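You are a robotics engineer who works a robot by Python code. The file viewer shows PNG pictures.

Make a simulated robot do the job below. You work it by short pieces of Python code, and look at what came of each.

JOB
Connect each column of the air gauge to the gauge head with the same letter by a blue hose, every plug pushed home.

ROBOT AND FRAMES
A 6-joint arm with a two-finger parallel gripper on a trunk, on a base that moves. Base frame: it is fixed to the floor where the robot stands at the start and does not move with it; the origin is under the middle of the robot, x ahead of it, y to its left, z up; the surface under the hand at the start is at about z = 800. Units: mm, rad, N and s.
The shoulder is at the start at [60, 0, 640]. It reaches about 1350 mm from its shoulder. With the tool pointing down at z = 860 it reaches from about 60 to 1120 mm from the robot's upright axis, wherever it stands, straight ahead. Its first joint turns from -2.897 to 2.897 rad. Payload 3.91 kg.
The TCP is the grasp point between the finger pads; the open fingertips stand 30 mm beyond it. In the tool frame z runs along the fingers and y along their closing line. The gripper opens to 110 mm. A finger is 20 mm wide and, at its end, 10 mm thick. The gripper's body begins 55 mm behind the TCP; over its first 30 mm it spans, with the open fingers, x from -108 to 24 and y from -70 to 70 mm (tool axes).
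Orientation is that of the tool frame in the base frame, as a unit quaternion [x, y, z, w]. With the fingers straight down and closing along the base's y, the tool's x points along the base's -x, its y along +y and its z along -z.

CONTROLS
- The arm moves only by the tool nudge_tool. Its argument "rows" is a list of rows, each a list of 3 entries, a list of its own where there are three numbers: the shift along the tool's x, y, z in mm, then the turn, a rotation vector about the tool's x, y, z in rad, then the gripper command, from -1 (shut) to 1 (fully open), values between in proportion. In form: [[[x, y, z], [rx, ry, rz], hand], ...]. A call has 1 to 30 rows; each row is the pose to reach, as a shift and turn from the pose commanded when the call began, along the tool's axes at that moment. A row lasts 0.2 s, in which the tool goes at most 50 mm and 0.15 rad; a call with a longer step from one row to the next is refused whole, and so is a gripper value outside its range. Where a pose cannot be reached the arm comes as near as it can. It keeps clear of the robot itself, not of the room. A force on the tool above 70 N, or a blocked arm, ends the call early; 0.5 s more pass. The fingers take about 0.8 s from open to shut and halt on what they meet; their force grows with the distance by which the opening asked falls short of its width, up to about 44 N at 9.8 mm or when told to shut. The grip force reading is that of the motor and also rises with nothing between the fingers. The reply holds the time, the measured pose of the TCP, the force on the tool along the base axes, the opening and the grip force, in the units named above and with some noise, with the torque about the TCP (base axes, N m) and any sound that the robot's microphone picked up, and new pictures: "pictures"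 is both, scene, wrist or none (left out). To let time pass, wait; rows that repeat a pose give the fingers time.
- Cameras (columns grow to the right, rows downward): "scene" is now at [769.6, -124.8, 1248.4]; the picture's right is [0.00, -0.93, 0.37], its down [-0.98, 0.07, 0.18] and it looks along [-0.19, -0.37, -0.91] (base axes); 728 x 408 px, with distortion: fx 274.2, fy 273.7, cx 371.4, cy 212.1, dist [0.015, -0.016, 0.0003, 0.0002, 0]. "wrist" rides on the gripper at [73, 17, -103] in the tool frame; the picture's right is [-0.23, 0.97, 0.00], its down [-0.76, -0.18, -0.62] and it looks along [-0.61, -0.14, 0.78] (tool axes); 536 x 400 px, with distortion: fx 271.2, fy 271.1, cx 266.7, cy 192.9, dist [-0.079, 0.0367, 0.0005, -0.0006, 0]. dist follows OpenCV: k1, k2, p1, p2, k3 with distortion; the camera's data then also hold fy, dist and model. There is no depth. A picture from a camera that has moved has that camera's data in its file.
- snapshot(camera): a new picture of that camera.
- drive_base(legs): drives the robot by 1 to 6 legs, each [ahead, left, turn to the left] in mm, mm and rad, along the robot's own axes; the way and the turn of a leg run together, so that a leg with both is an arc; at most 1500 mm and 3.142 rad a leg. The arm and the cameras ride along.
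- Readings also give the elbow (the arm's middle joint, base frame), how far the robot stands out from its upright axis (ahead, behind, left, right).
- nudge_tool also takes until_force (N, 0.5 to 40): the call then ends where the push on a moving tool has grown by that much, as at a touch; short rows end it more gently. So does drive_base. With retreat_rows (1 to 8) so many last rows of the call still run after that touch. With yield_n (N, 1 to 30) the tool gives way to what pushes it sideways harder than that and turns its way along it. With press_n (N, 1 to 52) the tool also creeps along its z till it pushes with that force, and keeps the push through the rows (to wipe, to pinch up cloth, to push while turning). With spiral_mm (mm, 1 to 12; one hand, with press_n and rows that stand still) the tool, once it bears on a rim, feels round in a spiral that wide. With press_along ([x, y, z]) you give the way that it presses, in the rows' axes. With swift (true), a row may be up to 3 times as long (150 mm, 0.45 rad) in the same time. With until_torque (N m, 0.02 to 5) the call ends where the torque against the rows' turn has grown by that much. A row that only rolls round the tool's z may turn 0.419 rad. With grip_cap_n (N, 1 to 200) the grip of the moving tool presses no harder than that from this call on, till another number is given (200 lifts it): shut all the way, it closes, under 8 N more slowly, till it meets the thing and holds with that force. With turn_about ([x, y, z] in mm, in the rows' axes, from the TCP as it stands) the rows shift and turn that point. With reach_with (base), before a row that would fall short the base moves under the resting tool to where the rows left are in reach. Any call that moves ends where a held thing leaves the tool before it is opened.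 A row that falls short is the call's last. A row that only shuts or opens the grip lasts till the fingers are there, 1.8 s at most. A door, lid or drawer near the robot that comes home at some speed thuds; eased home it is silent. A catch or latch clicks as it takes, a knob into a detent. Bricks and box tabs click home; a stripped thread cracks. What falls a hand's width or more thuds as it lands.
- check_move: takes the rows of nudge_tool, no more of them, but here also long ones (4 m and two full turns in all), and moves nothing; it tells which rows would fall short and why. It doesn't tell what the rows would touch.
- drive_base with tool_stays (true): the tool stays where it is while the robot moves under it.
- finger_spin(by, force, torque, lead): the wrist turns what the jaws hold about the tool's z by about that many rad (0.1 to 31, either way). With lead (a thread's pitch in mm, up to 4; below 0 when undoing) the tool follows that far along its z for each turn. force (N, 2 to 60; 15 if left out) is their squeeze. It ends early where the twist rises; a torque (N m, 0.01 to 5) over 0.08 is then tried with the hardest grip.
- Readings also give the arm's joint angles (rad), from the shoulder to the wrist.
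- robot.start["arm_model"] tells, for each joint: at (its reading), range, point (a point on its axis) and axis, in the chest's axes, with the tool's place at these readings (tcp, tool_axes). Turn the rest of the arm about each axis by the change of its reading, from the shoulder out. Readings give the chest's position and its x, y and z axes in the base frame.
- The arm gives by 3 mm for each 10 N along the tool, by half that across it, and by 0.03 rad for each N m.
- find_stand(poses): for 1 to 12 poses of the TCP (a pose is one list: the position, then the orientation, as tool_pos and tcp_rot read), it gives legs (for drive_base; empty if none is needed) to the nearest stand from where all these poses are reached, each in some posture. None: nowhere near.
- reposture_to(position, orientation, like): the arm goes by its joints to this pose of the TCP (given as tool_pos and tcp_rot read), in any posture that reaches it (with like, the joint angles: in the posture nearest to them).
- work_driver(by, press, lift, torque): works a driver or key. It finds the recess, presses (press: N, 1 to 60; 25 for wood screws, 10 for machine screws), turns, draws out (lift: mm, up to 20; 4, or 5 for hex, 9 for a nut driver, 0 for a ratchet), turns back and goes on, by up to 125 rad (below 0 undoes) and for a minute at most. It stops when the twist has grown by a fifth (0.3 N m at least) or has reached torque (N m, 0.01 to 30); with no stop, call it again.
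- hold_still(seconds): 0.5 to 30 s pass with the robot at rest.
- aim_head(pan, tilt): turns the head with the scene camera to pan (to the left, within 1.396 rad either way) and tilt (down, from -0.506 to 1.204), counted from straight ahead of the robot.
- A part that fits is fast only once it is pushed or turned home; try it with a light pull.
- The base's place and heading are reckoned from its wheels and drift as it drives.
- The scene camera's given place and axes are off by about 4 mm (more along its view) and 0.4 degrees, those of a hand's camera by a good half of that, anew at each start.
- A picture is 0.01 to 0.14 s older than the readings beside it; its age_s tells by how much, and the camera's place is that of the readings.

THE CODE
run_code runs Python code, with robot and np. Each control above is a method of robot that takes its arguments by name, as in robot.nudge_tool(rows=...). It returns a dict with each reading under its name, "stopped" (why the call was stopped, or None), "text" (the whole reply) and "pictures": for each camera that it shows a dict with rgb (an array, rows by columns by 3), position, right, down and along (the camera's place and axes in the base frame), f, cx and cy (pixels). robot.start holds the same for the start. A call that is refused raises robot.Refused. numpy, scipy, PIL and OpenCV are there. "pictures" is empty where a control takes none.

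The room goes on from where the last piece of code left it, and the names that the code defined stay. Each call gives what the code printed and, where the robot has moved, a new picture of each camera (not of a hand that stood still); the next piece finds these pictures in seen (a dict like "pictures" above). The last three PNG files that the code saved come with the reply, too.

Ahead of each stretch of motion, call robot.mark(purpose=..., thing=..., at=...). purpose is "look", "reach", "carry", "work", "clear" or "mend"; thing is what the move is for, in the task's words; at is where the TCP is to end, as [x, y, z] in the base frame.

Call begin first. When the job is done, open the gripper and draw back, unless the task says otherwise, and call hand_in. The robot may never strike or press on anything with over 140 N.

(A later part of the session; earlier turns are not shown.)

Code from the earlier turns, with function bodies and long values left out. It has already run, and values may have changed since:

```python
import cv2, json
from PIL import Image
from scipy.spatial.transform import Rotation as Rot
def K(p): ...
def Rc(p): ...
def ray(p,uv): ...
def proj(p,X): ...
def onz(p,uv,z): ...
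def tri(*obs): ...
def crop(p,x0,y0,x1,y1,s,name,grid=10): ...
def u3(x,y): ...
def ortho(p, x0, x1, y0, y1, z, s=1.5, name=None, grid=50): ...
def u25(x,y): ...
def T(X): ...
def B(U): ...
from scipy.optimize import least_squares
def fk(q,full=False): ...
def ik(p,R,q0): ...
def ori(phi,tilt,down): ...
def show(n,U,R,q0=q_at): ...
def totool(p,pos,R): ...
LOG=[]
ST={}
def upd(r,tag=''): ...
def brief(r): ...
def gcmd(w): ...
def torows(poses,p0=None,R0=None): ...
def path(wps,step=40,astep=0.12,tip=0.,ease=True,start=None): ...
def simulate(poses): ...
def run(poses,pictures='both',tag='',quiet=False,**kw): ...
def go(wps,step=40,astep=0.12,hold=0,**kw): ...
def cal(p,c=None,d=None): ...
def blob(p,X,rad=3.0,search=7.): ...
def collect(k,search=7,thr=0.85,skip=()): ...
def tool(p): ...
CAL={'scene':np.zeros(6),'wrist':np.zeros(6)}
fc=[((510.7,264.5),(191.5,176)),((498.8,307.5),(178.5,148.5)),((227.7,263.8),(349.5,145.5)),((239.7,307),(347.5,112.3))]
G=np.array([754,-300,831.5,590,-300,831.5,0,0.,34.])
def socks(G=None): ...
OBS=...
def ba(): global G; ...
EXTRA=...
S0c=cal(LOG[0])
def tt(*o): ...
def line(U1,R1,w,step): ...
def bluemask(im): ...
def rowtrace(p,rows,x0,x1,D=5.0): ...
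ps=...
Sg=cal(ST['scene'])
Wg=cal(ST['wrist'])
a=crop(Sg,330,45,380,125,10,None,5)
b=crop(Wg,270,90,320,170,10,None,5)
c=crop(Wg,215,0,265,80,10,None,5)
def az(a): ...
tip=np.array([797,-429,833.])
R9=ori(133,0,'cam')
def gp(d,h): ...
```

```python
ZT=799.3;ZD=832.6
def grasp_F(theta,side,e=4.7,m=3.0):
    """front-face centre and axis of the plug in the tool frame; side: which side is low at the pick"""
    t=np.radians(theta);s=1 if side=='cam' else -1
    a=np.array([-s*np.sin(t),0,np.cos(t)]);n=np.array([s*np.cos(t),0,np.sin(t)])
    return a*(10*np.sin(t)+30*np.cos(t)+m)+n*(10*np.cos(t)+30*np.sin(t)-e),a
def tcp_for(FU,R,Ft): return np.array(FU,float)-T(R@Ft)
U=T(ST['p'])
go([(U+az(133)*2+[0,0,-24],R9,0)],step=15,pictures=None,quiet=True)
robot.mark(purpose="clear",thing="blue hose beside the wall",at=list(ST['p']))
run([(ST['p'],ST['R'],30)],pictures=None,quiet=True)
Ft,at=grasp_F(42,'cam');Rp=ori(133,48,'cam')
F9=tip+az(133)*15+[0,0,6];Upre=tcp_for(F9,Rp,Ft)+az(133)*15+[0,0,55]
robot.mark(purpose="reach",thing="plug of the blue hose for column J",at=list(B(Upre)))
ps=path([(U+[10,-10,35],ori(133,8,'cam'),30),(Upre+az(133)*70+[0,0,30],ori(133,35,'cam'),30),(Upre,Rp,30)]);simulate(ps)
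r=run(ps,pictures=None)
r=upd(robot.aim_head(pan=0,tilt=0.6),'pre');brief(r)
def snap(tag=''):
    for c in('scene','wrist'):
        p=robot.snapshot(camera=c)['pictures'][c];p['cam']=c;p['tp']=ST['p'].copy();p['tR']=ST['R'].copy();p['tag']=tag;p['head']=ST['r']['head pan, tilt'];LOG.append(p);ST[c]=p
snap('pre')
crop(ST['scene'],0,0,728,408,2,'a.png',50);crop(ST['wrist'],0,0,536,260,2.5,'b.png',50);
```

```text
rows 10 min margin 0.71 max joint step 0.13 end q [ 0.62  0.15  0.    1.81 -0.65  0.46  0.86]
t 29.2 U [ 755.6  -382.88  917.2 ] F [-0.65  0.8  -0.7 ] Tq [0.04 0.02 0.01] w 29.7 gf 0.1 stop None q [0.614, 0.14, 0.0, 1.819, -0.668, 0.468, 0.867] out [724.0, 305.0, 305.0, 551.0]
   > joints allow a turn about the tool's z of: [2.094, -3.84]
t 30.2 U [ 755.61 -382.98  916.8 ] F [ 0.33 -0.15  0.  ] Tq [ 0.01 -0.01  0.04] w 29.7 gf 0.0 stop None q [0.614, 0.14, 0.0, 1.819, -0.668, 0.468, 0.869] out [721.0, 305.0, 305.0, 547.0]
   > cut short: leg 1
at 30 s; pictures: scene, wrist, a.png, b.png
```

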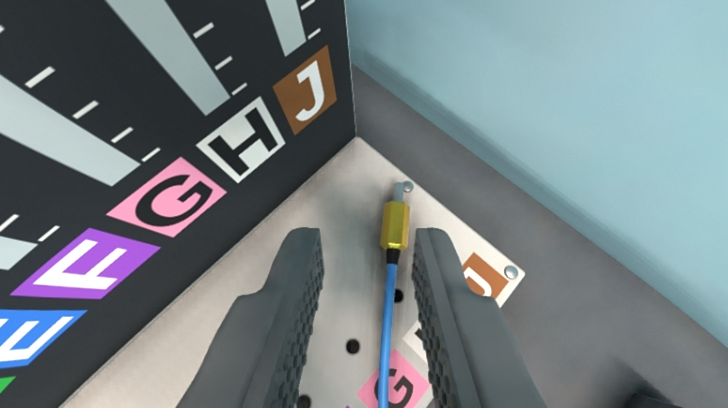

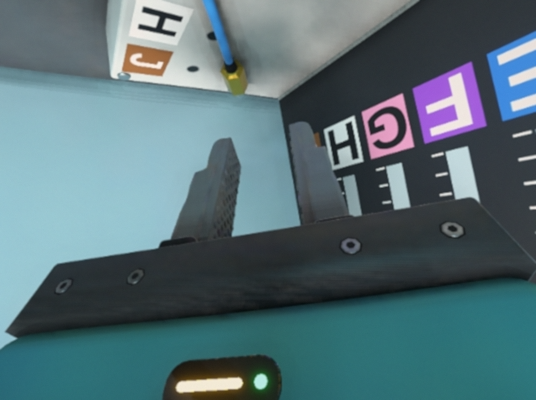

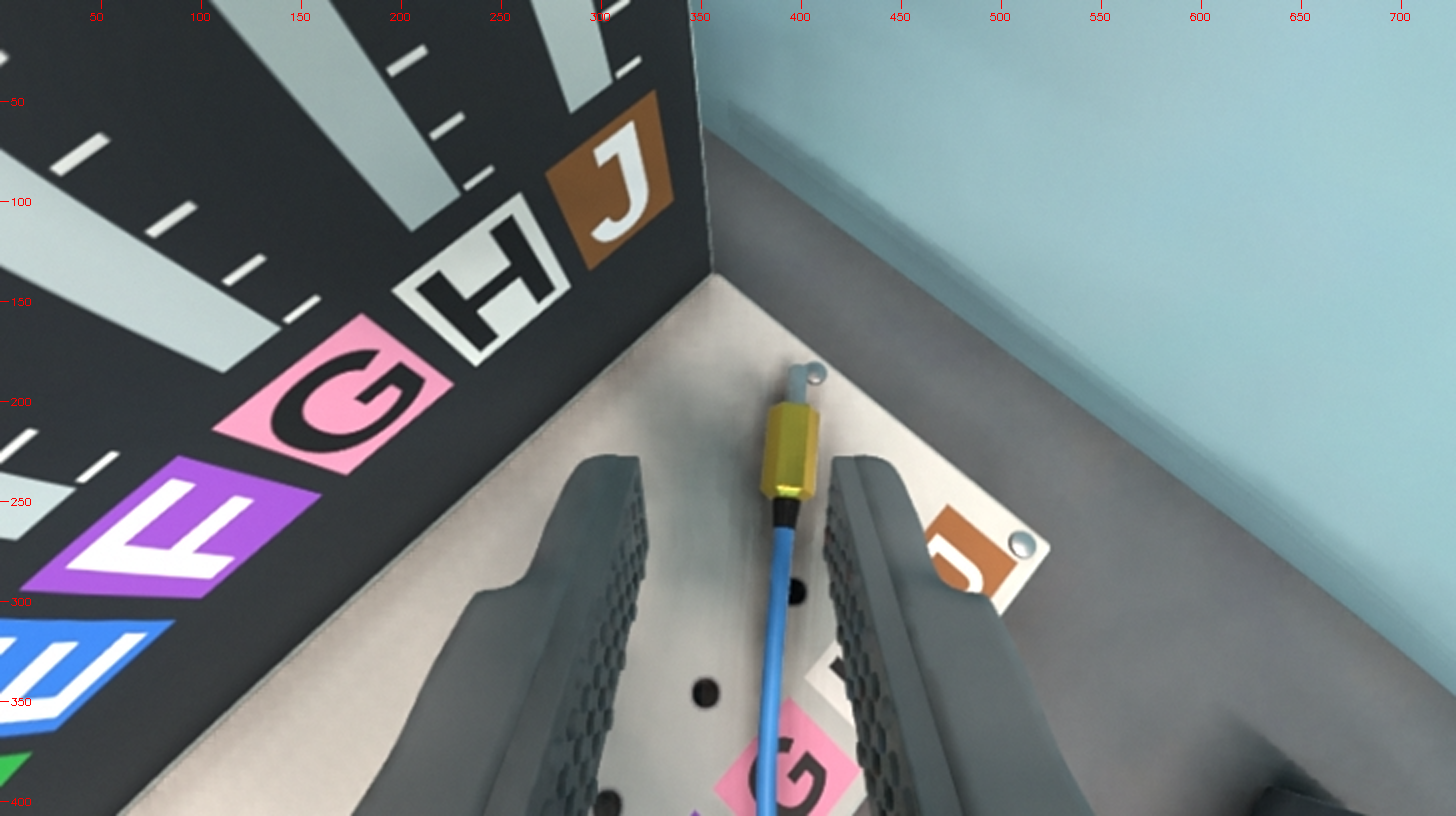

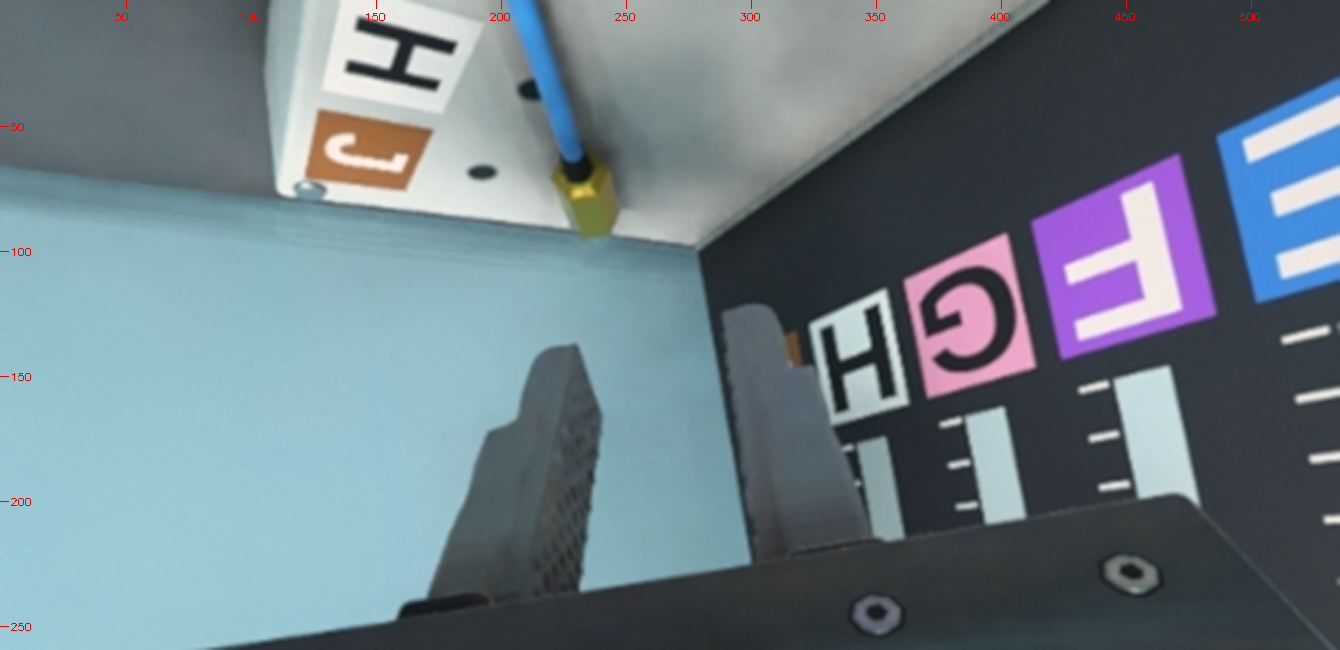

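```python
print(ST['r']['head pan, tilt'])
for k in range(6,len(LOG)):
    if k and LOG[k]['tag']=='pre' and k<len(LOG)-2: continue
    o=collect(k,search=4,thr=0.88);OBS+=o;print(k,LOG[k]['cam'],LOG[k]['tag'],[i for _,i,_ in o],[float(np.round(np.abs(proj(cal(LOG[k]),socks()[i])-uv).max(),1)) for _,i,uv in o])
Sg=cal(ST['scene']);Wg=cal(ST['wrist'])
a=crop(Sg,365,170,425,280,9,None,5);b=crop(Wg,205,20,265,130,9,None,5)
Image.fromarray(np.hstack([a,b])).save('a.png')
```

```text
[0.002, 0.524]
6 scene gap2 [] []
7 wrist gap2 [] []
8 scene lift9 [10, 11, 12, 13, 14, 15] [0.2, 0.1, 0.1, 0.1, 0.1, 0.2]
9 wrist lift9 [2, 3, 4, 5, 6, 7] [0.6, 0.4, 0.5, 0.4, 0.2, 0.4]
10 scene hang9 [0, 1, 2, 3, 4, 5, 8, 13, 16, 17] [1.8, 1.8, 1.9, 1.8, 1.9, 2.1, 2.1, 1.7, 1.8, 2.1]
11 wrist hang9 [5, 6, 7, 8, 16, 17] [1.4, 1.4, 1.5, 1.6, 1.9, 1.8]
12 scene lay9 [1, 2, 13] [3.6, 4.1, 4.4]
13 wrist lay9 [0, 1, 2, 11, 12, 13, 14, 15, 16] [1.1, 1.5, 1.8, 3.3, 3.0, 2.9, 2.7, 2.7, 2.4]
15 scene pre [6] [3.5]
16 wrist pre [8] [4.4]
at 30 s; pictures: a.png
```

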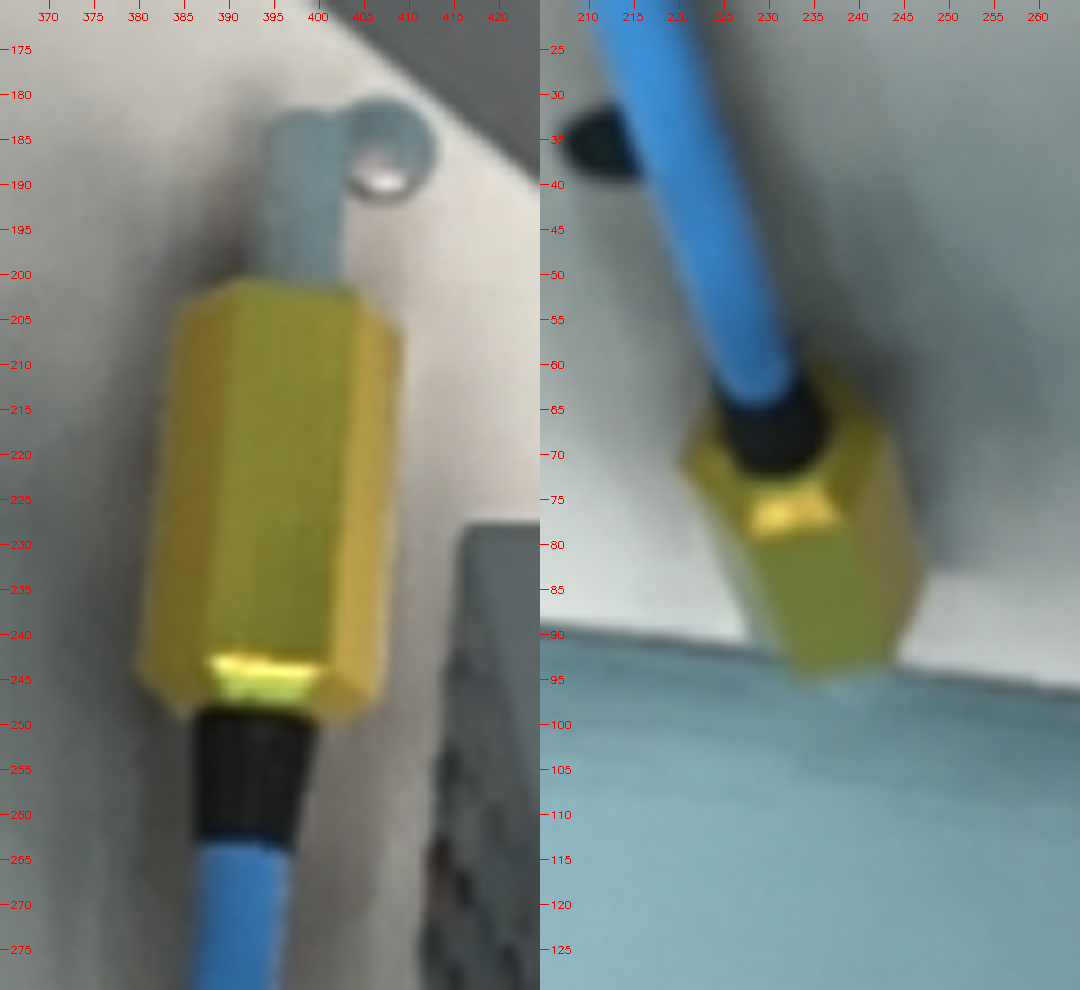

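```python
s=ba()
ks=sorted({k for k,_,_ in OBS});print(np.c_[ks,s.x[21:].reshape(-1,6)*[1,1,1,1000,1000,1000]])
for a,b in fc: print(tri((tool(LOG[4]),a),(tool(LOG[5]),b)))
Sg=cal(ST['scene']);Wg=cal(ST['wrist'])
print('boot end',tt((Sg,[391.5,263]),(Wg,[228.3,60.5])))
top=[tt((Sg,a),(Wg,b)) for a,b in[([391,200.5],[243.7,93.7]),([404,201.5],[234,95.5]),([387.8,242],[237.7,78]),([401.3,243.3],[228.5,79.5])]]
for t in top:print(t)
print(T(onz(Sg,np.array([[398.5,183],[384.3,204],[409.6,206.5],[379.7,244],[407,246.3],[392.5,250],[391.5,263],[386.5,264],[396.5,264],[394,190],[403,190]]),839)))
```

```text
rms 0.5603903362125292 G [ 749.78 -298.6   834.14  584.93 -298.65  833.99] [0.06 0.  ] 33.98428653228388 sd [0.26 0.27 0.36 0.26 0.26 0.4 ]
scene [ 1.75  7.18 -2.58] [ 0.21 -0.31 -0.13] sd [0.27 0.28 0.36] [0.06 0.04 0.05]
wrist [ 1.01 -1.53  3.86] [-0.    0.03 -0.04] sd [0.37 0.36 0.46] [0.09 0.06 0.06]
[[ 0.   -0.05  0.04  0.1  -0.46  0.32 -0.48]
 [ 1.   -0.16  0.1  -0.05  0.43  0.78 -0.39]
 [ 2.    0.03  0.12 -0.08  0.87 -0.25 -0.15]
 [ 3.   -0.02  0.05 -0.02  0.16  0.06 -0.06]
 [ 4.    0.48  0.29 -0.05  0.17 -0.4  -0.14]
 [ 5.    0.33  0.32 -0.1   0.09 -0.23 -0.18]
 [ 8.    0.47  0.21  0.03  0.34 -0.34 -0.42]
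 [ 9.    0.03  0.01 -0.01 -0.16  0.01  0.16]
 [10.   -0.47 -0.18  0.04 -0.35  0.99  0.82]
 [11.   -0.05 -0.33  0.24 -1.13  0.41  0.49]
 [12.    0.07 -0.44 -0.07 -0.07 -0.06 -0.1 ]
 [13.    0.14 -0.32  1.33 -0.03 -0.67  0.02]
 [15.   -0.24 -0.19 -0.02 -0.15  0.18  0.04]
 [16.   -0.76  0.09 -0.51  0.23  0.22 -0.17]]
(array([ -9.61, -46.06,  30.11]), [array([0.7, 0.1]), array([ 0.3, -0.2])])
(array([  9.22, -46.07,  30.44]), [array([0.5, 0.1]), array([ 0.3, -0.1])])
(array([-9.82, 45.79, 29.88]), [array([-0.6, -0. ]), array([-0.3, -0.1])])
(array([ 9.31, 45.94, 30.4 ]), [array([-0.1,  0. ]), array([-0.1, -0. ])])
boot end (array([ 763.14, -410.13,  841.42]), np.float64(0.2))
(array([ 785.78, -434.25,  847.91]), np.float64(0.1))
(array([ 780.32, -438.65,  847.82]), np.float64(0.1))
(array([ 771.44, -415.95,  848.  ]), np.float64(0.4))
(array([ 766.43, -419.92,  847.79]), np.float64(0.8))
[[ 791.83 -448.51  839.  ]
 [ 789.02 -432.89  839.  ]
 [ 777.34 -441.75  839.  ]
 [ 775.03 -413.74  839.  ]
 [ 763.21 -423.08  839.  ]
 [ 767.66 -416.08  839.  ]
 [ 763.34 -410.43  839.  ]
 [ 764.95 -408.19  839.  ]
 [ 761.02 -411.88  839.  ]
 [ 790.77 -443.31  839.  ]
 [ 786.91 -446.93  839.  ]]
at 30 s; pictures: none, as the robot has not moved
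```

```python
print(ST['p'],ST['wrist']['raw']['position'],ST['scene']['raw']['position'])
for i in range(5):
    r=robot.hold_still(seconds=0.5);s=robot.snapshot(camera='wrist')['pictures']['wrist'];s2=robot.snapshot(camera='scene')['pictures']['scene']
    print(r['t'],r['tool_pos'],r['tcp_rot'],r['joint angles'],s['position'],s['along']*1000,s2['position'],r['stands out'])
for p in LOG:
    if p['cam']=='wrist': print(p['tag'],(p['raw']['position']-p['tp'])@p['tR'],p['raw']['along']@p['tR']*1000,p['raw']['right']@p['tR']*1000,p['age_s'])
```

```text
[ 679.4 -506.   916.8] [ 625.4 -392.6  932.9] [ 686.  -516.5  988. ]
30.7 [679.4, -506.0, 916.8] [0.435, 0.803, -0.198, 0.357] [0.614, 0.14, 0.0, 1.819, -0.668, 0.468, 0.869] [ 625.4 -392.6  932.9] [ 420.1 -904.8  -69.1] [ 686.  -516.5  988. ] [721.0, 305.0, 305.0, 547.0]
31.2 [679.4, -506.0, 916.8] [0.435, 0.803, -0.198, 0.357] [0.614, 0.14, 0.0, 1.819, -0.668, 0.468, 0.869] [ 625.4 -392.6  932.9] [ 420.1 -904.8  -69.1] [ 686.  -516.5  988. ] [721.0, 305.0, 305.0, 547.0]
31.7 [679.4, -506.0, 916.8] [0.435, 0.803, -0.198, 0.357] [0.614, 0.14, 0.0, 1.819, -0.668, 0.468, 0.869] [ 625.4 -392.6  932.9] [ 420.1 -904.8  -69.1] [ 686.  -516.5  988. ] [721.0, 305.0, 305.0, 547.0]
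32.2 [679.4, -506.0, 916.8] [0.435, 0.803, -0.198, 0.357] [0.614, 0.14, 0.0, 1.819, -0.668, 0.468, 0.869] [ 625.4 -392.6  932.9] [ 420.1 -904.8  -69.1] [ 686.  -516.5  988. ] [721.0, 305.0, 305.0, 547.0]
32.8 [679.4, -506.0, 916.8] [0.435, 0.803, -0.198, 0.357] [0.614, 0.14, 0.0, 1.819, -0.668, 0.468, 0.869] [ 625.4 -392.6  932.9] [ 420.1 -904.8  -69.1] [ 686.  -516.5  988. ] [721.0, 305.0, 305.0, 547.0]
start [  71.74   17.96 -102.46] [-608.15 -140.99  781.19] [-225.15  974.25    0.55] 0.041
gap1 [  71.11   17.3  -105.15] [-606.98 -141.78  781.92] [-226.33  974.04    0.82] 0.046
gap2 [  73.     15.99 -105.46] [-607.21 -142.07  781.62] [-228.22  973.65   -0.34] 0.049
lift9 [  70.95   18.8  -103.19] [-607.3  -141.21  781.7 ] [-225.75  974.22    0.62] 0.034
hang9 [  70.63   18.06 -103.2 ] [-605.3  -142.73  783.14] [-227.81  973.76    1.43] 0.027
lay9 [  72.79   18.55 -103.32] [-608.74 -141.53  780.7 ] [-225.24  974.38    0.93] 0.049
pre [  70.97   16.18 -103.61] [-606.57 -138.57  782.81] [-225.54  974.19   -2.33] 0.022
at 33 s; pictures: scene, wrist
```

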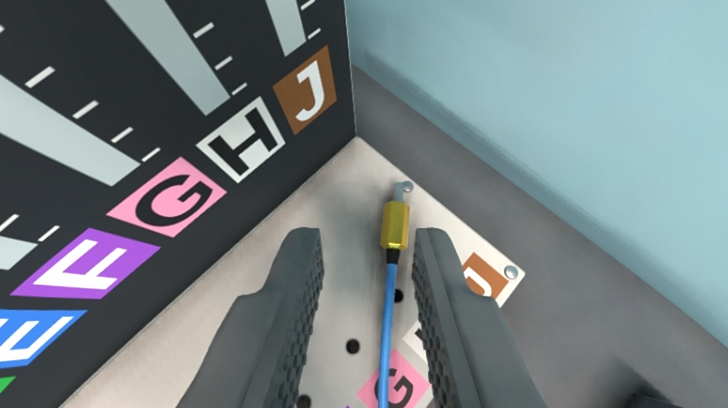

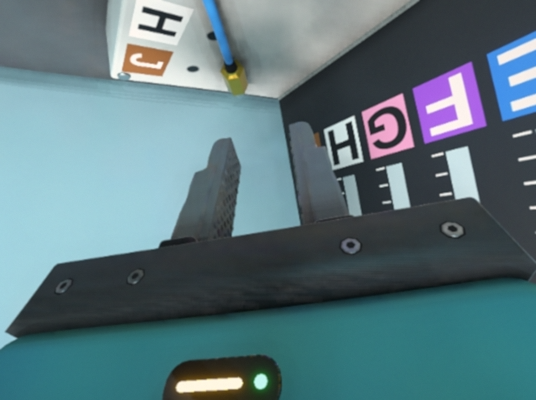

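```python
def orth(R):
    u,_,vt=np.linalg.svd(R);return u@vt
def rawpose(p):
    if 'raw' not in p: cal(p)
    return p['raw']['position'],orth(Rc(p['raw']))
Wp=[p for p in LOG if p['cam']=='wrist']
XP=np.mean([(p['tp']-rawpose(p)[0])@rawpose(p)[1] for p in Wp],0)
XR=Rot.from_matrix(np.array([rawpose(p)[1].T@p['tR'] for p in Wp])).mean().as_matrix()
XP0=XP.copy()
def toolpose(w,xp=None):
    c,R=rawpose(w);return c+R@(XP if xp is None else xp),R@XR
for k in (4,6,8,10,12):
    tp,tR=toolpose(LOG[k+1]);print(k,(rawpose(LOG[k])[0]-tp)@tR,LOG[k]['raw']['along']@tR*1000,T(tp))
EX=[(4,5,X,uv,sg_) if k==4 else (5,5,X,uv,sg_) for k,X,uv,sg_ in EXTRA]
def ba(sp=.15,sr=.0004):
    global G,XP
    ks=sorted({k for k,_,_ in OBS});by={k:([i for kk,i,_ in OBS if kk==k],np.array([uv for kk,_,uv in OBS if kk==k])) for k in ks}
    def f(x):
        S=socks(x[:9]);c={'scene':x[9:15],'wrist':x[15:21]};res=[]
        for n,k in enumerate(ks):
            d=x[24+6*n:30+6*n];p=cal(LOG[k],c[LOG[k]['cam']],d)
            res+= [((proj(p,S[by[k][0]])-by[k][1])/0.3).ravel(),d/np.r_[[sp]*3,[sr]*3]]
        for k,kw,Xt,uv,sg_ in EX:
            p=cal(LOG[k],c[LOG[k]['cam']]);tp,tR=toolpose(LOG[kw],x[21:24]);res.append((proj(p,tp+tR@Xt)-uv)/sg_)
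        res+=[c['scene']/np.r_[4,4,5,[.006]*3],c['wrist']/np.r_[2,2,3,[.004]*3],(x[21:24]-XP0)/0.4]
        return np.concatenate(res)
    s=least_squares(f,np.r_[G,CAL['scene'],CAL['wrist'],XP,np.zeros(6*len(ks))],loss='soft_l1',x_scale='jac')
    G=s.x[:9];CAL['scene']=s.x[9:15];CAL['wrist']=s.x[15:21];XP=s.x[21:24]
    sd=np.sqrt(np.diag(np.linalg.inv(s.jac.T@s.jac)))
    print('rms',np.sqrt(np.mean(s.fun**2)),'G',G[:6],np.degrees(G[6:8]),G[8],'sd',sd[:6],'XP',XP-XP0)
    for c,a in(('scene',9),('wrist',15)):print(c,CAL[c][:3],np.degrees(CAL[c][3:]),'sd',sd[a:a+3],np.degrees(sd[a+3:a+6]))
    for k in ks: print(k,np.round(np.mean(proj(cal(LOG[k]),socks()[by[k][0]])-by[k][1],0),1),end='; ')
    print();return s
s=ba()
s=ba(.6,.0015);print(np.c_[ks,s.x[24:].reshape(-1,6)*[1,1,1,1000,1000,1000]])
```

```text
4 [-68.25   0.69 -36.04] [435.86   0.46 900.01] [ 649.55 -439.95  991.27]
6 [-68.64   1.12 -35.71] [436.65   0.92 899.57] [ 631.43 -470.38  841.62]
8 [-67.92  -0.07 -36.24] [435.52   0.33 900.18] [ 644.24 -445.12  951.14]
10 [-68.24  -0.06 -37.3 ] [435.18  -0.51 900.33] [ 730.74 -382.03 1117.59]
12 [-68.27   0.18 -37.74] [436.1    1.22 899.94] [ 622.06 -243.32  893.89]
rms 0.7293502649206908 G [ 750.37 -298.8   834.57  585.47 -298.86  834.5 ] [ 0.06 -0.01] 33.98173045215529 sd [0.2  0.23 0.47 0.21 0.22 0.44] XP [0.5  0.18 0.95]
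scene [ 1.72  6.4  -3.39] [ 0.15 -0.31 -0.12] sd [0.25 0.36 0.36] [0.04 0.03 0.03]
wrist [ 1.31 -0.06  3.84] [ 0.11  0.   -0.04] sd [0.33 0.4  0.49] [0.07 0.04 0.04]
0 [0.3 0.1]; 1 [ 0.1 -0.2]; 2 [-0.5 -0.1]; 3 [0.  0.1]; 4 [-0.4 -0.3]; 5 [0.2 0. ]; 8 [-0.4 -0.1]; 9 [-0.3 -0.2]; 10 [0.5 0.3]; 11 [-0.1  0.6]; 12 [-0.2 -0. ]; 13 [0.4 0.8]; 15 [ 0.3 -0.7]; 16 [-0.9 -1.8]; 
rms 0.37169200657668006 G [ 749.85 -298.9   835.12  585.08 -298.94  835.06] [ 0.04 -0.  ] 33.96765334869744 sd [0.41 0.42 0.57 0.41 0.4  0.6 ] XP [0.15 0.2  0.21]
scene [ 1.99  7.34 -3.48] [ 0.19 -0.31 -0.12] sd [0.4  0.45 0.47] [0.09 0.06 0.07]
wrist [ 0.96 -0.07  3.71] [ 0.1   0.02 -0.06] sd [0.49 0.55 0.61] [0.11 0.08 0.07]
0 [0.3 0.1]; 1 [-0.1 -0.5]; 2 [-0.7 -0.2]; 3 [-0.1  0. ]; 4 [-0.8 -0.6]; 5 [ 0.5 -0.1]; 8 [-0.9 -0.4]; 9 [ 0.1 -0.3]; 10 [0.6 0. ]; 11 [-0.2  0.5]; 12 [-0.1 -1.4]; 13 [0.2 1.1]; 15 [ 0.6 -1.6]; 16 [-1.1 -1.1]; 
[[ 0.    0.03 -0.19  0.09 -0.85  0.05 -0.26]
 [ 1.   -0.35  0.14 -0.05  0.2   0.86 -0.51]
 [ 2.   -0.03  0.25 -0.14  0.79 -0.05 -0.33]
 [ 3.   -0.05 -0.08 -0.14  0.1   0.14 -0.05]
 [ 4.    0.41  0.35 -0.05  0.23 -0.25 -0.17]
 [ 5.    0.3   0.58 -0.34  0.09 -0.02 -0.33]
 [ 8.    0.44  0.25  0.11  0.32 -0.25 -0.21]
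 [ 9.   -0.18  0.1  -0.02 -0.06  0.17  0.47]
 [10.   -0.47 -0.26  0.02 -0.25  0.52  0.82]
 [11.   -0.02 -0.31  0.58 -0.63  0.33  0.67]
 [12.    0.19 -0.47 -0.01  0.02 -0.18 -0.1 ]
 [13.    0.05  0.04  1.44 -0.15 -0.72 -0.15]
 [15.    0.14 -0.73 -0.07 -0.25 -0.07 -0.01]
 [16.   -0.56  0.16 -0.56  0.21  0.17 -0.14]]
at 33 s; pictures: none, as the robot has not moved
```

```python
for p in LOG: p.setdefault('raw0',{k:v.copy() for k,v in p['raw'].items()}) if 'raw' in p else None
def prep(p):
    if 'raw' not in p: p['raw']={k:np.array(p[k],float).copy() for k in('position','right','down','along')}
    if 'raw0' not in p: p['raw0']={k:v.copy() for k,v in p['raw'].items()}
    if 'tp0' not in p: p['tp0']=p['tp'].copy();p['tR0']=p['tR'].copy()
for p in LOG: prep(p)
C0=np.array([[0,1,0],[-1,0,0],[0,0,1.]])   # columns right, down, along at pan=tilt=0
def headR(h): return Rot.from_rotvec([-h[0],0,0]).as_matrix()@Rot.from_rotvec([0,h[1],0]).as_matrix()
def mount(cam,h,M=None):
    M=MT if M is None else M
    if cam=='wrist': return M[:3],Rot.from_rotvec(M[3:6]).as_matrix()
    H=headR(h);return M[6:9]+H@M[9:12],H@Rot.from_rotvec(M[12:15]).as_matrix()@C0
def groups():
    g={}
    for k,p in enumerate(LOG): prep(p);g.setdefault(tuple(p['tp0']),[]).append(k)
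    return list(g.values())
def fuse(ks,M=None):
    p=LOG[ks[0]];Rs=[p['tR0']];w=[1/1.5**2];seen_=set();use=[]
    for k in ks:
        q=LOG[k]
        if q['cam'] in seen_: continue
        seen_.add(q['cam']);c,R=mount(q['cam'],q['head'],M);Rs.append(orth(Rc(q['raw0']))@R.T);w.append(1/.7**2);use.append((q,c))
    R=Rot.from_matrix(np.array(Rs)).mean(w).as_matrix()
    P=[p['tp0']]+[q['raw0']['position']-R@c for q,c in use]
    return np.average(P,0,[1/.8**2]+[1/.5**2]*len(use)),R
def applyfuse(ks):
    tp,tR=fuse(ks)
    for k in ks:
        q=LOG[k];c,R=mount(q['cam'],q['head']);q['tp'],q['tR']=tp,tR;R=tR@R
        q['raw']={'position':tp+tR@c,'right':R[:,0],'down':R[:,1],'along':R[:,2]}
    return tp,tR
MT=np.r_[-XR.T@XP0,Rot.from_matrix(XR.T).as_rotvec(),-77,0,-128.5,-32.4,0,88,0,0,0]
def fitmount():
    global MT
    gs=groups();M0=MT.copy()
    def f(M):
        res=[]
        for ks in gs:
            tp,tR=fuse(ks,M);p=LOG[ks[0]];res+=[(tp-p['tp0'])/.8,Rot.from_matrix(tR@p['tR0'].T).as_rotvec()/.0015];sn=set()
            for k in ks:
                q=LOG[k]
                if q['cam'] in sn: continue
                sn.add(q['cam']);c,R=mount(q['cam'],q['head'],M)
                res+=[(tp+tR@c-q['raw0']['position'])/.5,Rot.from_matrix(tR@R@orth(Rc(q['raw0'])).T).as_rotvec()/.0007]
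        return np.concatenate(res+[(M[6:12]-M0[6:12])/10])
    s=least_squares(f,MT,x_scale='jac',max_nfev=8);MT=s.x;print('mount rms',np.sqrt(np.mean(s.fun**2)),MT)
    for ks in gs: applyfuse(ks)
fitmount()
def ba(sp=.4,sr=.0006):
    global G
    gs=[g for g in groups() if any(k in g for k,_,_ in OBS)];gi={k:n for n,g in enumerate(gs) for k in g}
    ks=sorted({k for k,_,_ in OBS});by={k:([i for kk,i,_ in OBS if kk==k],np.array([uv for kk,_,uv in OBS if kk==k])) for k in ks}
    def f(x):
        S=socks(x[:9]);c={'scene':x[9:15],'wrist':x[15:21]};D=x[21:].reshape(-1,6);res=[(D/np.r_[[sp]*3,[sr]*3]).ravel()]
        for k in ks:
            p=cal(LOG[k],c[LOG[k]['cam']],D[gi[k]]);res.append(((proj(p,S[by[k][0]])-by[k][1])/0.3).ravel())
        for k,Xt,uv,sg_ in EXTRA:
            p=cal(LOG[k],c[LOG[k]['cam']]);res.append((proj(p,LOG[k]['tp']+LOG[k]['tR']@Xt)-uv)/sg_)
        res+=[c['scene']/np.r_[4,4,5,[.006]*3],c['wrist']/np.r_[2,2,3,[.004]*3]]
        return np.concatenate(res)
    s=least_squares(f,np.r_[G,CAL['scene'],CAL['wrist'],np.zeros(6*len(gs))],loss='soft_l1',x_scale='jac')
    G=s.x[:9];CAL['scene']=s.x[9:15];CAL['wrist']=s.x[15:21]
    sd=np.sqrt(np.diag(np.linalg.inv(s.jac.T@s.jac)))
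    print('rms',np.sqrt(np.mean(s.fun**2)),'G',G[:6],np.degrees(G[6:8]),G[8],'sd',sd[:6])
    for c,a in(('scene',9),('wrist',15)):print(c,CAL[c][:3],np.degrees(CAL[c][3:]),'sd',sd[a:a+3],np.degrees(sd[a+3:a+6]))
    for k in ks: print(k,np.round(np.mean(proj(cal(LOG[k]),socks()[by[k][0]])-by[k][1],0),1),end='; ')
    print();return s
s=ba();print(s.x[21:].reshape(-1,6)*[1,1,1,1000,1000,1000])
for a,b in fc: print(tri((tool(LOG[4]),a),(tool(LOG[5]),b)))
Sg=cal(ST['scene']);Wg=cal(ST['wrist'])
print('boot end',tt((Sg,[391.5,263]),(Wg,[228.3,60.5])))
for a,b in[([391,200.5],[243.7,93.7]),([404,201.5],[234,95.5]),([387.8,242],[237.7,78]),([401.3,243.3],[228.5,79.5])]:print(tt((Sg,a),(Wg,b)))
print('screw',tt((Sg,[511.3,272]),(Wg,u25(310,190))),'corner',tt((Sg,[358,137]),(Wg,u25(698,247))))
```

```text
mount rms 0.6387385370449813 [  71.66   17.59 -103.71   -0.48   -0.6     1.72  -83.74    0.38 -129.49  -26.2    -0.17   90.47    0.      0.     -0.  ]
rms 0.5965899468273366 G [ 750.04 -298.86  835.07  585.22 -298.93  834.95] [ 0.03 -0.04] 33.945490986056626 sd [0.33 0.31 0.39 0.33 0.31 0.4 ]
scene [ 1.96  6.88 -3.38] [ 0.16 -0.28 -0.09] sd [0.21 0.24 0.25] [0.06 0.04 0.06]
wrist [ 1.05 -0.5   3.47] [ 0.05  0.01 -0.01] sd [0.24 0.29 0.26] [0.07 0.04 0.05]
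0 [ 0. -0.]; 1 [-0.1 -0.1]; 2 [-1.  -0.3]; 3 [-0.3  0.4]; 4 [-1.2 -0.8]; 5 [0.5 0.3]; 8 [-0.6 -0.3]; 9 [0.4 0. ]; 10 [0.7 0.1]; 11 [-0.1  0.4]; 12 [-2.1 -0.5]; 13 [0.5 0.9]; 15 [ 0.6 -0.6]; 16 [-0.9 -0.3]; 
[[-0.1  -0.21 -0.22 -0.04  0.04 -0.1 ]
 [-0.39  0.25 -0.16  0.16  0.22 -0.3 ]
 [ 0.59  0.64  0.02 -0.04 -0.1  -0.51]
 [ 0.28  0.35 -0.05  0.06  0.02  0.  ]
 [-0.41 -0.38  0.4  -0.18  0.19  1.55]
 [ 0.35 -0.12  0.89 -0.01 -0.1   0.1 ]
 [-0.17 -0.3  -0.37 -0.02  0.02 -0.1 ]]
(array([ -9.5 , -46.03,  30.49]), [array([-0.4, -0.1]), array([-0.2,  0.1])])
(array([  9.32, -46.04,  30.81]), [array([-0.5, -0.1]), array([-0.3,  0.1])])
(array([-9.54, 45.85, 30.13]), [array([-1.2, -0. ]), array([-0.6, -0.2])])
(array([ 9.57, 45.97, 30.58]), [array([-0.7,  0. ]), array([-0.5, -0.1])])
boot end (array([ 763.13, -410.3 ,  841.81]), np.float64(0.2))
(array([ 785.81, -434.48,  848.39]), np.float64(0.1))
(array([ 780.33, -438.89,  848.3 ]), np.float64(0.1))
(array([ 771.46, -416.14,  848.44]), np.float64(0.4))
(array([ 766.42, -420.13,  848.23]), np.float64(0.9))
screw (array([ 712.56, -452.22,  836.14]), np.float64(0.2)) corner (array([ 833.42, -455.47,  837.31]), np.float64(1.6))
at 33 s; pictures: none, as the robot has not moved
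```

```python
from scipy.spatial import ConvexHull
ZD=835.0;LB=25.;LT=14.;LBOOT=33.;RH=7.5
def upd(r,tag=''):
    ST['r']=r;ST['p']=np.array(r['tool_pos'],float);ST['R']=Rot.from_quat(r['tcp_rot']).as_matrix();ST['q']=np.array(r['joint angles']);ks=[]
    for c,p in r['pictures'].items():
        p['cam']=c;p['tp']=ST['p'].copy();p['tR']=ST['R'].copy();p['tag']=tag;p['head']=r['head pan, tilt'];prep(p);LOG.append(p);ST[c]=p;ks.append(len(LOG)-1)
    if ks: ST['p'],ST['R']=applyfuse(ks)
    return r
ST['p'],ST['R']=LOG[-1]['tp'],LOG[-1]['tR']
def basis(a):
    b=np.cross(a,[0,0,1.]) if abs(a[2])<.9 else np.cross(a,[1.,0,0]);b/=np.linalg.norm(b);return b,np.cross(a,b)
def ring(F,a,b,c,s,r,n,ph=0):
    t=ph+np.arange(n)*2*np.pi/n;return F+a*s+r*(np.outer(np.cos(t),b)+np.outer(np.sin(t),c))
def parts(F,a,roll,b0=None):
    if b0 is None: b,c=basis(a)
    else: b=b0-a*(a@b0);b/=np.linalg.norm(b);c=np.cross(a,b)
    R_=lambda *k:ring(F,a,b,c,*k)
    return dict(body=np.r_[R_(0,RH,6,roll),R_(-23.3,RH,6,roll),R_(-LB,RH*.72,6,roll)],tip=np.r_[R_(0,2.5,10),R_(LT,2.4,10)],
                boot=np.r_[R_(-LB,3.7,10),R_(-LBOOT,2.9,10)],hose=np.r_[R_(-LBOOT,2.4,10),R_(-LBOOT-7,2.4,10)])
def sdist(P2,pix):
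    e=ConvexHull(P2).equations;return (pix@e[:,:2].T+e[:,2]).max(1)
def fingerhulls(p,w):
    out=[]
    for s in(1,-1):
        for (z0,z1,t,hx) in((8,30.3,10,9.8),(-55,10,19,10.5)):
            P=np.array([[x,s*(w/2+y),z] for x in(-hx,hx) for y in(0,t) for z in(max(z0,-15 if p['cam']=='scene' else z0),z1)])
            out.append(proj(p,p['tp']+P@p['tR'].T))
    return out
def masks(p):
    f=p['rgb'].astype('f4');m=(f[...,0]+f[...,1])/2
    g=np.clip(((m-f[...,2])/(m+20)-.12)/.18,0,1)*np.clip((f[...,1]/(f[...,0]+1)-.62)/.08,0,1)*np.clip((f[...,0]/(f[...,1]+1)-.72)/.1,0,1)
    b=np.clip(((f[...,2]-f[...,0])/(f[...,2]+20)-.25)/.17,0,1)*np.clip((f[...,2]-f[...,1]-8)/16,0,1)
    return g,b
def fitplug(FU,aU,w=None,z=None,name='a.png',roll=0,cams=('scene','wrist'),pics=None,flat=False,scale=6,blurs=(3,1.5,.7),sa=.25):
    """FU, aU: guess of front-face centre and axis (bench frame); z: known height of the axis"""
    w=ST['r']['grip_width'] if w is None else w
    F0=B(FU);a0=B(aU)/np.linalg.norm(aU);b0,c0=basis(a0);pics=[cal(ST[c]) for c in cams] if pics is None else pics
    x=np.r_[0,0,0,0,0,roll]*1.
    def pose(x):
        a=a0+b0*x[3]/25+c0*x[4]/25;a/=np.linalg.norm(a);return F0-a0*12+x[:3]+a*12,a
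    for bl in blurs:
        F,a=pose(x);D=[]
        for p in pics:
            uv=proj(p,np.vstack(list(parts(F,a,x[5],b0).values())));h,wd=p['rgb'].shape[:2];mg=5+3*bl
            lo=np.maximum(uv.min(0)-mg,0).astype(int);hi=np.minimum(uv.max(0)+mg,[wd-1,h-1]).astype(int)
            if (hi-lo).min()<4: continue
            xx,yy=np.meshgrid(np.arange(lo[0],hi[0]+1),np.arange(lo[1],hi[1]+1));pix=np.c_[xx.ravel(),yy.ravel()].astype(float)
            g,b=masks(p);ok=np.ones(len(pix),bool)
            for H in fingerhulls(p,w): ok&=sdist(H,pix)>.7
            if bl>1: g=cv2.GaussianBlur(g,(0,0),bl);b=cv2.GaussianBlur(b,(0,0),bl)
            D.append((p,pix[ok],g[yy,xx].ravel()[ok],b[yy,xx].ravel()[ok]))
        def f(x):
            F,a=pose(x);P=parts(F,a,x[5],b0);res=[]
            for p,pix,g,b in D:
                S={k:1/(1+np.exp(np.clip(sdist(proj(p,v),pix)/(.6*bl),-30,30))) for k,v in P.items()};s=(p['position']-F)@a
                G_=S['body']
                if s<-LB: G_=G_*(1-S['boot'])*(1-S['hose'])
                if s>0: G_=G_*(1-S['tip'])
                res.append((G_-g)*(1-b*(s<-LB)))
                Hm=S['hose'] if s<-LBOOT else S['hose']*(1-S['boot'])*(1-S['body'])
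                res.append(.7*(Hm*(1-b)-(S['boot']*(1-S['hose']))*b))
            pr=[x[3]/25/sa,x[4]/25/sa,x[0]/30,x[1]/30,x[2]/30]
            if z is not None: pr.append(((F-a*12)[2]-z)*6)
            if flat: pr.append(a[2]*150)
            return np.concatenate(res+[pr])
        s=least_squares(f,x,diff_step=None,x_scale=[1,1,1,1,1,.2],max_nfev=25);x=s.x
    F,a=pose(x);ims=[]
    for p in pics:
        P=parts(F,a,x[5],b0);c=proj(p,F-a*12);hw=max(35,int(np.abs(proj(p,np.vstack(list(P.values())))-c).max()+6));sc=400/(2*hw)
        M=np.array([[sc,0,200-sc*c[0]],[0,sc,200-sc*c[1]]]);im=cv2.warpAffine(p['rgb'],M,(400,400),flags=cv2.INTER_CUBIC)
        for k,v in P.items():
            q=proj(p,v)*sc+M[:,2];cv2.polylines(im,[np.round(q[ConvexHull(q).vertices]).astype('i4')],True,(255,0,0),1)
        ims.append(im)
    if name: Image.fromarray(np.hstack(ims)).save(name)
    FU,aU=T(F),T(a);Ft=(F-ST['p'])@ST['R'];at=a@ST['R']
    print('plug F',FU,'az %.1f el %.1f'%(np.degrees(np.arctan2(aU[1],aU[0])),np.degrees(np.arcsin(aU[2]))),'roll %.0f cost %.0f'%(np.degrees(x[5])%60,s.cost),'| tool F',Ft,'theta %.1f side %.1f'%(np.degrees(np.arctan2(at[0],at[2])),np.degrees(np.arcsin(at[1]))))
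    return FU,aU
import time;t0=time.time()
F,a=fitplug([785,-432,841],az(-47));print(time.time()-t0)
```

```text
plug F [ 782.82 -436.48  841.1 ] az -52.9 el -1.1 roll 6 cost 47 | tool F [ 18.32 -15.01  93.61] theta -40.7 side -5.7
2.5782926082611084
at 33 s; pictures: a.png
```

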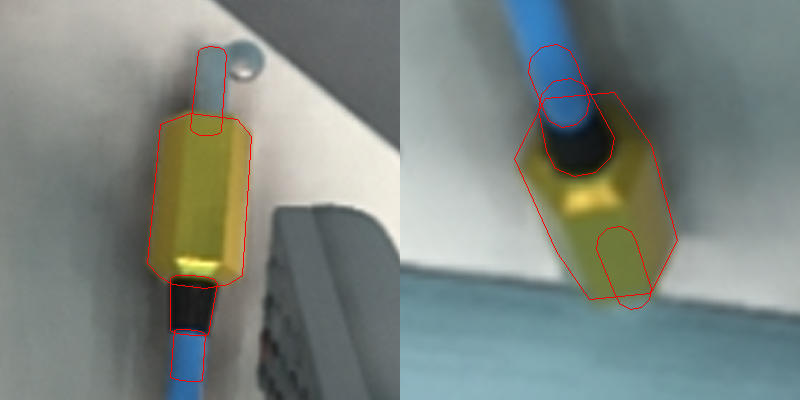

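```python
def pickpose(FU,aU,theta,side,e=5.2,m=2.5):
    """TCP pose for a plug with front face FU and axis aU; the closing line stays level"""
    Ft,at=grasp_F(theta,side,e,m);aU=np.array(aU)/np.linalg.norm(aU)
    el=-np.degrees(np.arcsin(aU[2]));azi=np.degrees(np.arctan2(aU[1],aU[0]))
    R=ori(azi+180,90-theta-el,side)
    return tcp_for(FU,R,Ft),R,Ft,at
Ug,Rg,Ft,at=pickpose([F[0],F[1],841.5],az(-52.9),39,'cam');print(Ug,Ft,at,T(Rg@at))
robot.mark(purpose="reach",thing="plug of the blue hose for column J",at=list(B(Ug)))
r=go([(Ug+[0,0,18],Rg,28),(Ug,Rg,28)],step=22,tag='at');print(T(ST['p']))
F,a=fitplug([F[0],F[1],841.5],az(-52.9))
```

```text
[ 763.46 -410.87  862.95] [-3.54  0.   38.45] [-0.63  0.    0.78] [ 0.6 -0.8 -0. ]
t 34.1 U [ 764.06 -410.13  863.1 ] F [-0.22  0.67  0.1 ] Tq [-0.01 -0.02  0.01] w 28.3 gf 0.2 stop None q [0.623, 0.206, 0.0, 1.85, -0.984, 0.435, 1.251] out [721.0, 305.0, 305.0, 572.0]
   > joints allow a turn about the tool's z of: [1.745, -4.189]
[ 763.3  -410.47  864.27]
plug F [ 782.48 -436.44  840.25] az -53.3 el -2.1 roll 1 cost 126 | tool F [-1.71 -0.46 40.2 ] theta -37.0 side -0.4
at 34 s; pictures: scene, wrist, a.png
```

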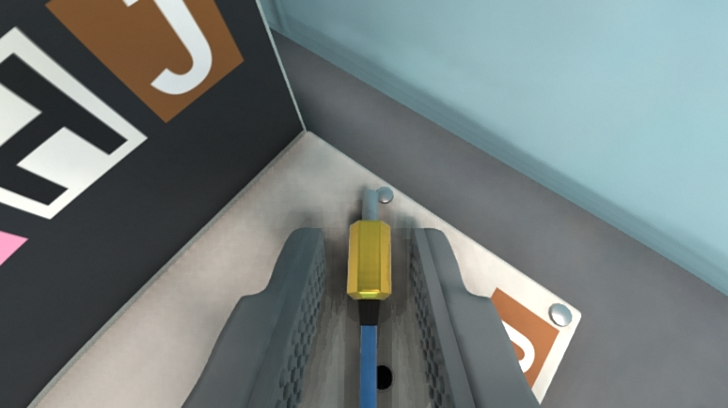

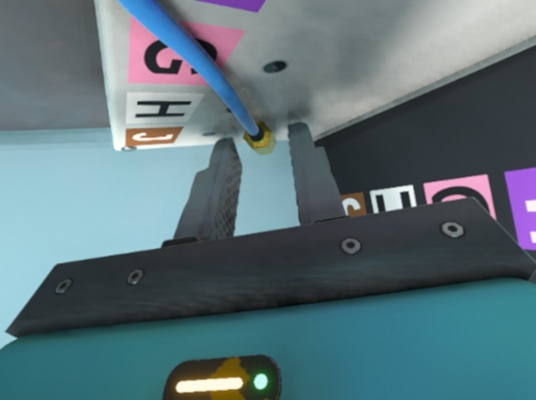

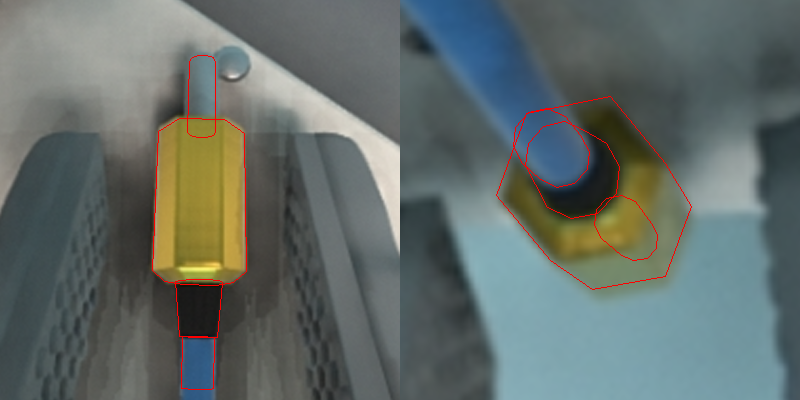

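```python
U=T(ST['p'])+[0.2,-0.2,-1.8];Rg=ST['R']
r=run([(B(U),Rg,28),(B(U),Rg,28),(B(U),Rg,0),(B(U),Rg,0),(B(U),Rg,0),(B(U),Rg,0),(B(U),Rg,0)],grip_cap_n=200,tag='closed')
def inhand(Ft0,at0,**k):
    F,a=fitplug(T(ST['p']+ST['R']@Ft0),T(ST['R']@at0),**k);return (B(F)-ST['p'])@ST['R'],B(a)@ST['R']
Fh,ah=inhand(Ft,at)
```

```text
t 35.9 U [ 764.66 -411.25  862.5 ] F [0.62 0.51 0.3 ] Tq [0.01 0.01 0.  ] w 13.4 gf 44.0 stop None q [0.621, 0.208, 0.0, 1.854, -1.004, 0.431, 1.271] out [722.0, 305.0, 305.0, 571.0]
   > mean force: [0.2, 0.0, 0.14]
   > joints allow a turn about the tool's z of: [1.745, -4.189]
plug F [ 782.98 -436.61  841.83] az -53.0 el 0.9 roll 51 cost 95 | tool F [-4.24  0.23 37.51] theta -39.8 side -0.1
at 36 s; pictures: scene, wrist, a.png
```

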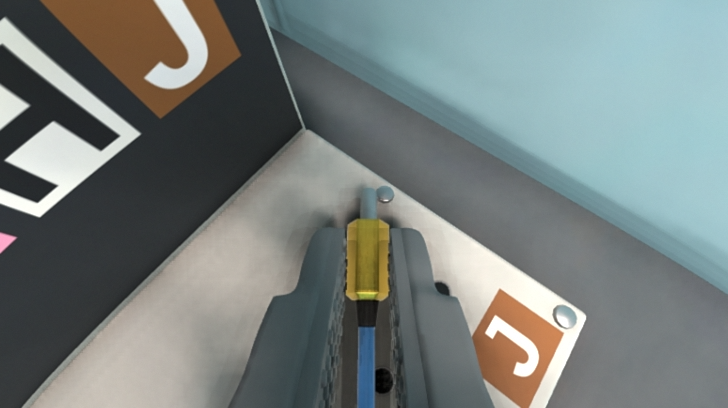

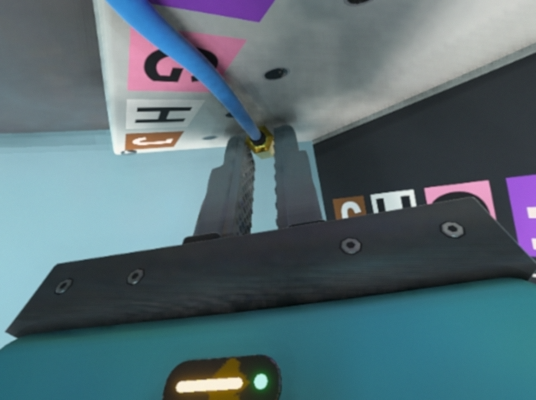

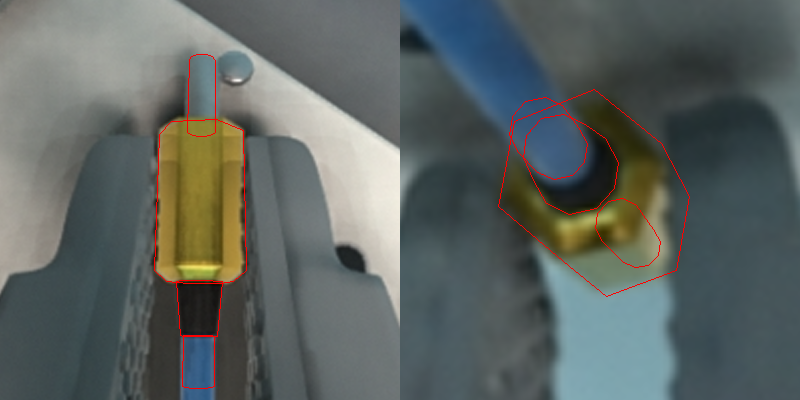

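```python
from scipy.optimize import minimize
print('hose9 far boot',T(onz(cal(LOG[5]),u25(671,560),806)))
def shape(th0,x0,z0,ground,Fx=0,ell=56,wh=.3,L=320,tipx=None,init=None,n=20):
    # planar rod from the boot end (x0,z0), tangent th0; units of plug weight; returns nodes
    ds=L/n
    def geo(t):
        P=np.c_[x0+np.r_[0,np.cumsum(ds*np.cos(t[:n]))],z0+np.r_[0,np.cumsum(ds*np.sin(t[:n]))]]
        d=np.array([np.cos(t[n]),np.sin(t[n])]);return P,P[-1]+np.outer([8,20,33,47],d),d
    def E(t):
        P,Q,d=geo(t);k=np.diff(np.r_[th0,t]);w=np.ones(n+1)/ds;w[0]*=2;w[-1]*=2
        e=.5*ell**2*(w*k*k).sum()+Q[1,1]+wh*P[:,1].mean()-Fx*Q[2,0]
        pen=np.r_[ground+2.4-P[:,1],ground+6.5*abs(d[0])-Q[[0,2],1],ground+2.5*abs(d[0])-Q[3,1]]
        e+=2*(np.maximum(pen,0)**2).sum()
        if tipx is not None:e+=.5*(Q[3,0]-tipx)**2
        return e
    t=np.linspace(th0,-.9,n+1) if init is None else init
    s=minimize(E,t,method='BFGS');P,Q,d=geo(s.x);return P,Q,np.degrees(s.x[-1])
for Fx in(0,-.2,-.4,-.7,.3):
    P,Q,an=shape(np.pi/2,0,33,0,Fx);print('Fx',Fx,'centre',Q[1],'angle %.0f top %.0f'%(an,P[:,1].max()),P[[5,8,11,14,17]].round().tolist())
for Fx in(0,-.4):
    P,Q,an=shape(np.pi/2,0,33,-35,Fx);print('table Fx',Fx,'centre',Q[1],'angle %.0f top %.0f'%(an,P[:,1].max()),P[[5,8,11,14,17]].round().tolist())
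for th in(0,30,60,90):
    P,Q,an=shape(np.radians(th),0,0,-900,init=np.r_[np.linspace(np.radians(th),-1.5,10),[-1.5]*11]);print('hang',th,Q[3])
```

```text
hose9 far boot [ 858.85 -483.63  806.  ]
Fx 0 centre [288.26   9.76] angle -16 top 95 [[47.0, 91.0], [94.0, 93.0], [140.0, 78.0], [182.0, 56.0], [224.0, 33.0]]
Fx -0.2 centre [277.45  10.2 ] angle -17 top 103 [[41.0, 96.0], [88.0, 102.0], [134.0, 88.0], [175.0, 62.0], [215.0, 36.0]]
Fx -0.4 centre [-68.81   6.72] angle -183 top 97 [[40.0, 96.0], [83.0, 81.0], [84.0, 35.0], [47.0, 7.0], [-1.0, 2.0]]
Fx -0.7 centre [-124.75    6.34] angle -181 top 82 [[49.0, 82.0], [70.0, 43.0], [38.0, 9.0], [-9.0, 2.0], [-57.0, 4.0]]
Fx 0.3 centre [298.1    9.53] angle -15 top 87 [[52.0, 85.0], [100.0, 84.0], [146.0, 69.0], [189.0, 50.0], [233.0, 30.0]]
table Fx 0 centre [279.07 -23.17] angle -21 top 89 [[50.0, 88.0], [97.0, 84.0], [140.0, 62.0], [179.0, 34.0], [218.0, 6.0]]
table Fx -0.4 centre [-73.75 -28.67] angle -180 top 84 [[49.0, 84.0], [85.0, 56.0], [79.0, 10.0], [41.0, -19.0], [-6.0, -29.0]]
hang 0 [  71.61 -338.32]
hang 30 [  88.3 -317.6]
hang 60 [  99.16 -293.09]
hang 90 [ 103.3  -266.43]
at 36 s; pictures: none, as the robot has not moved
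```

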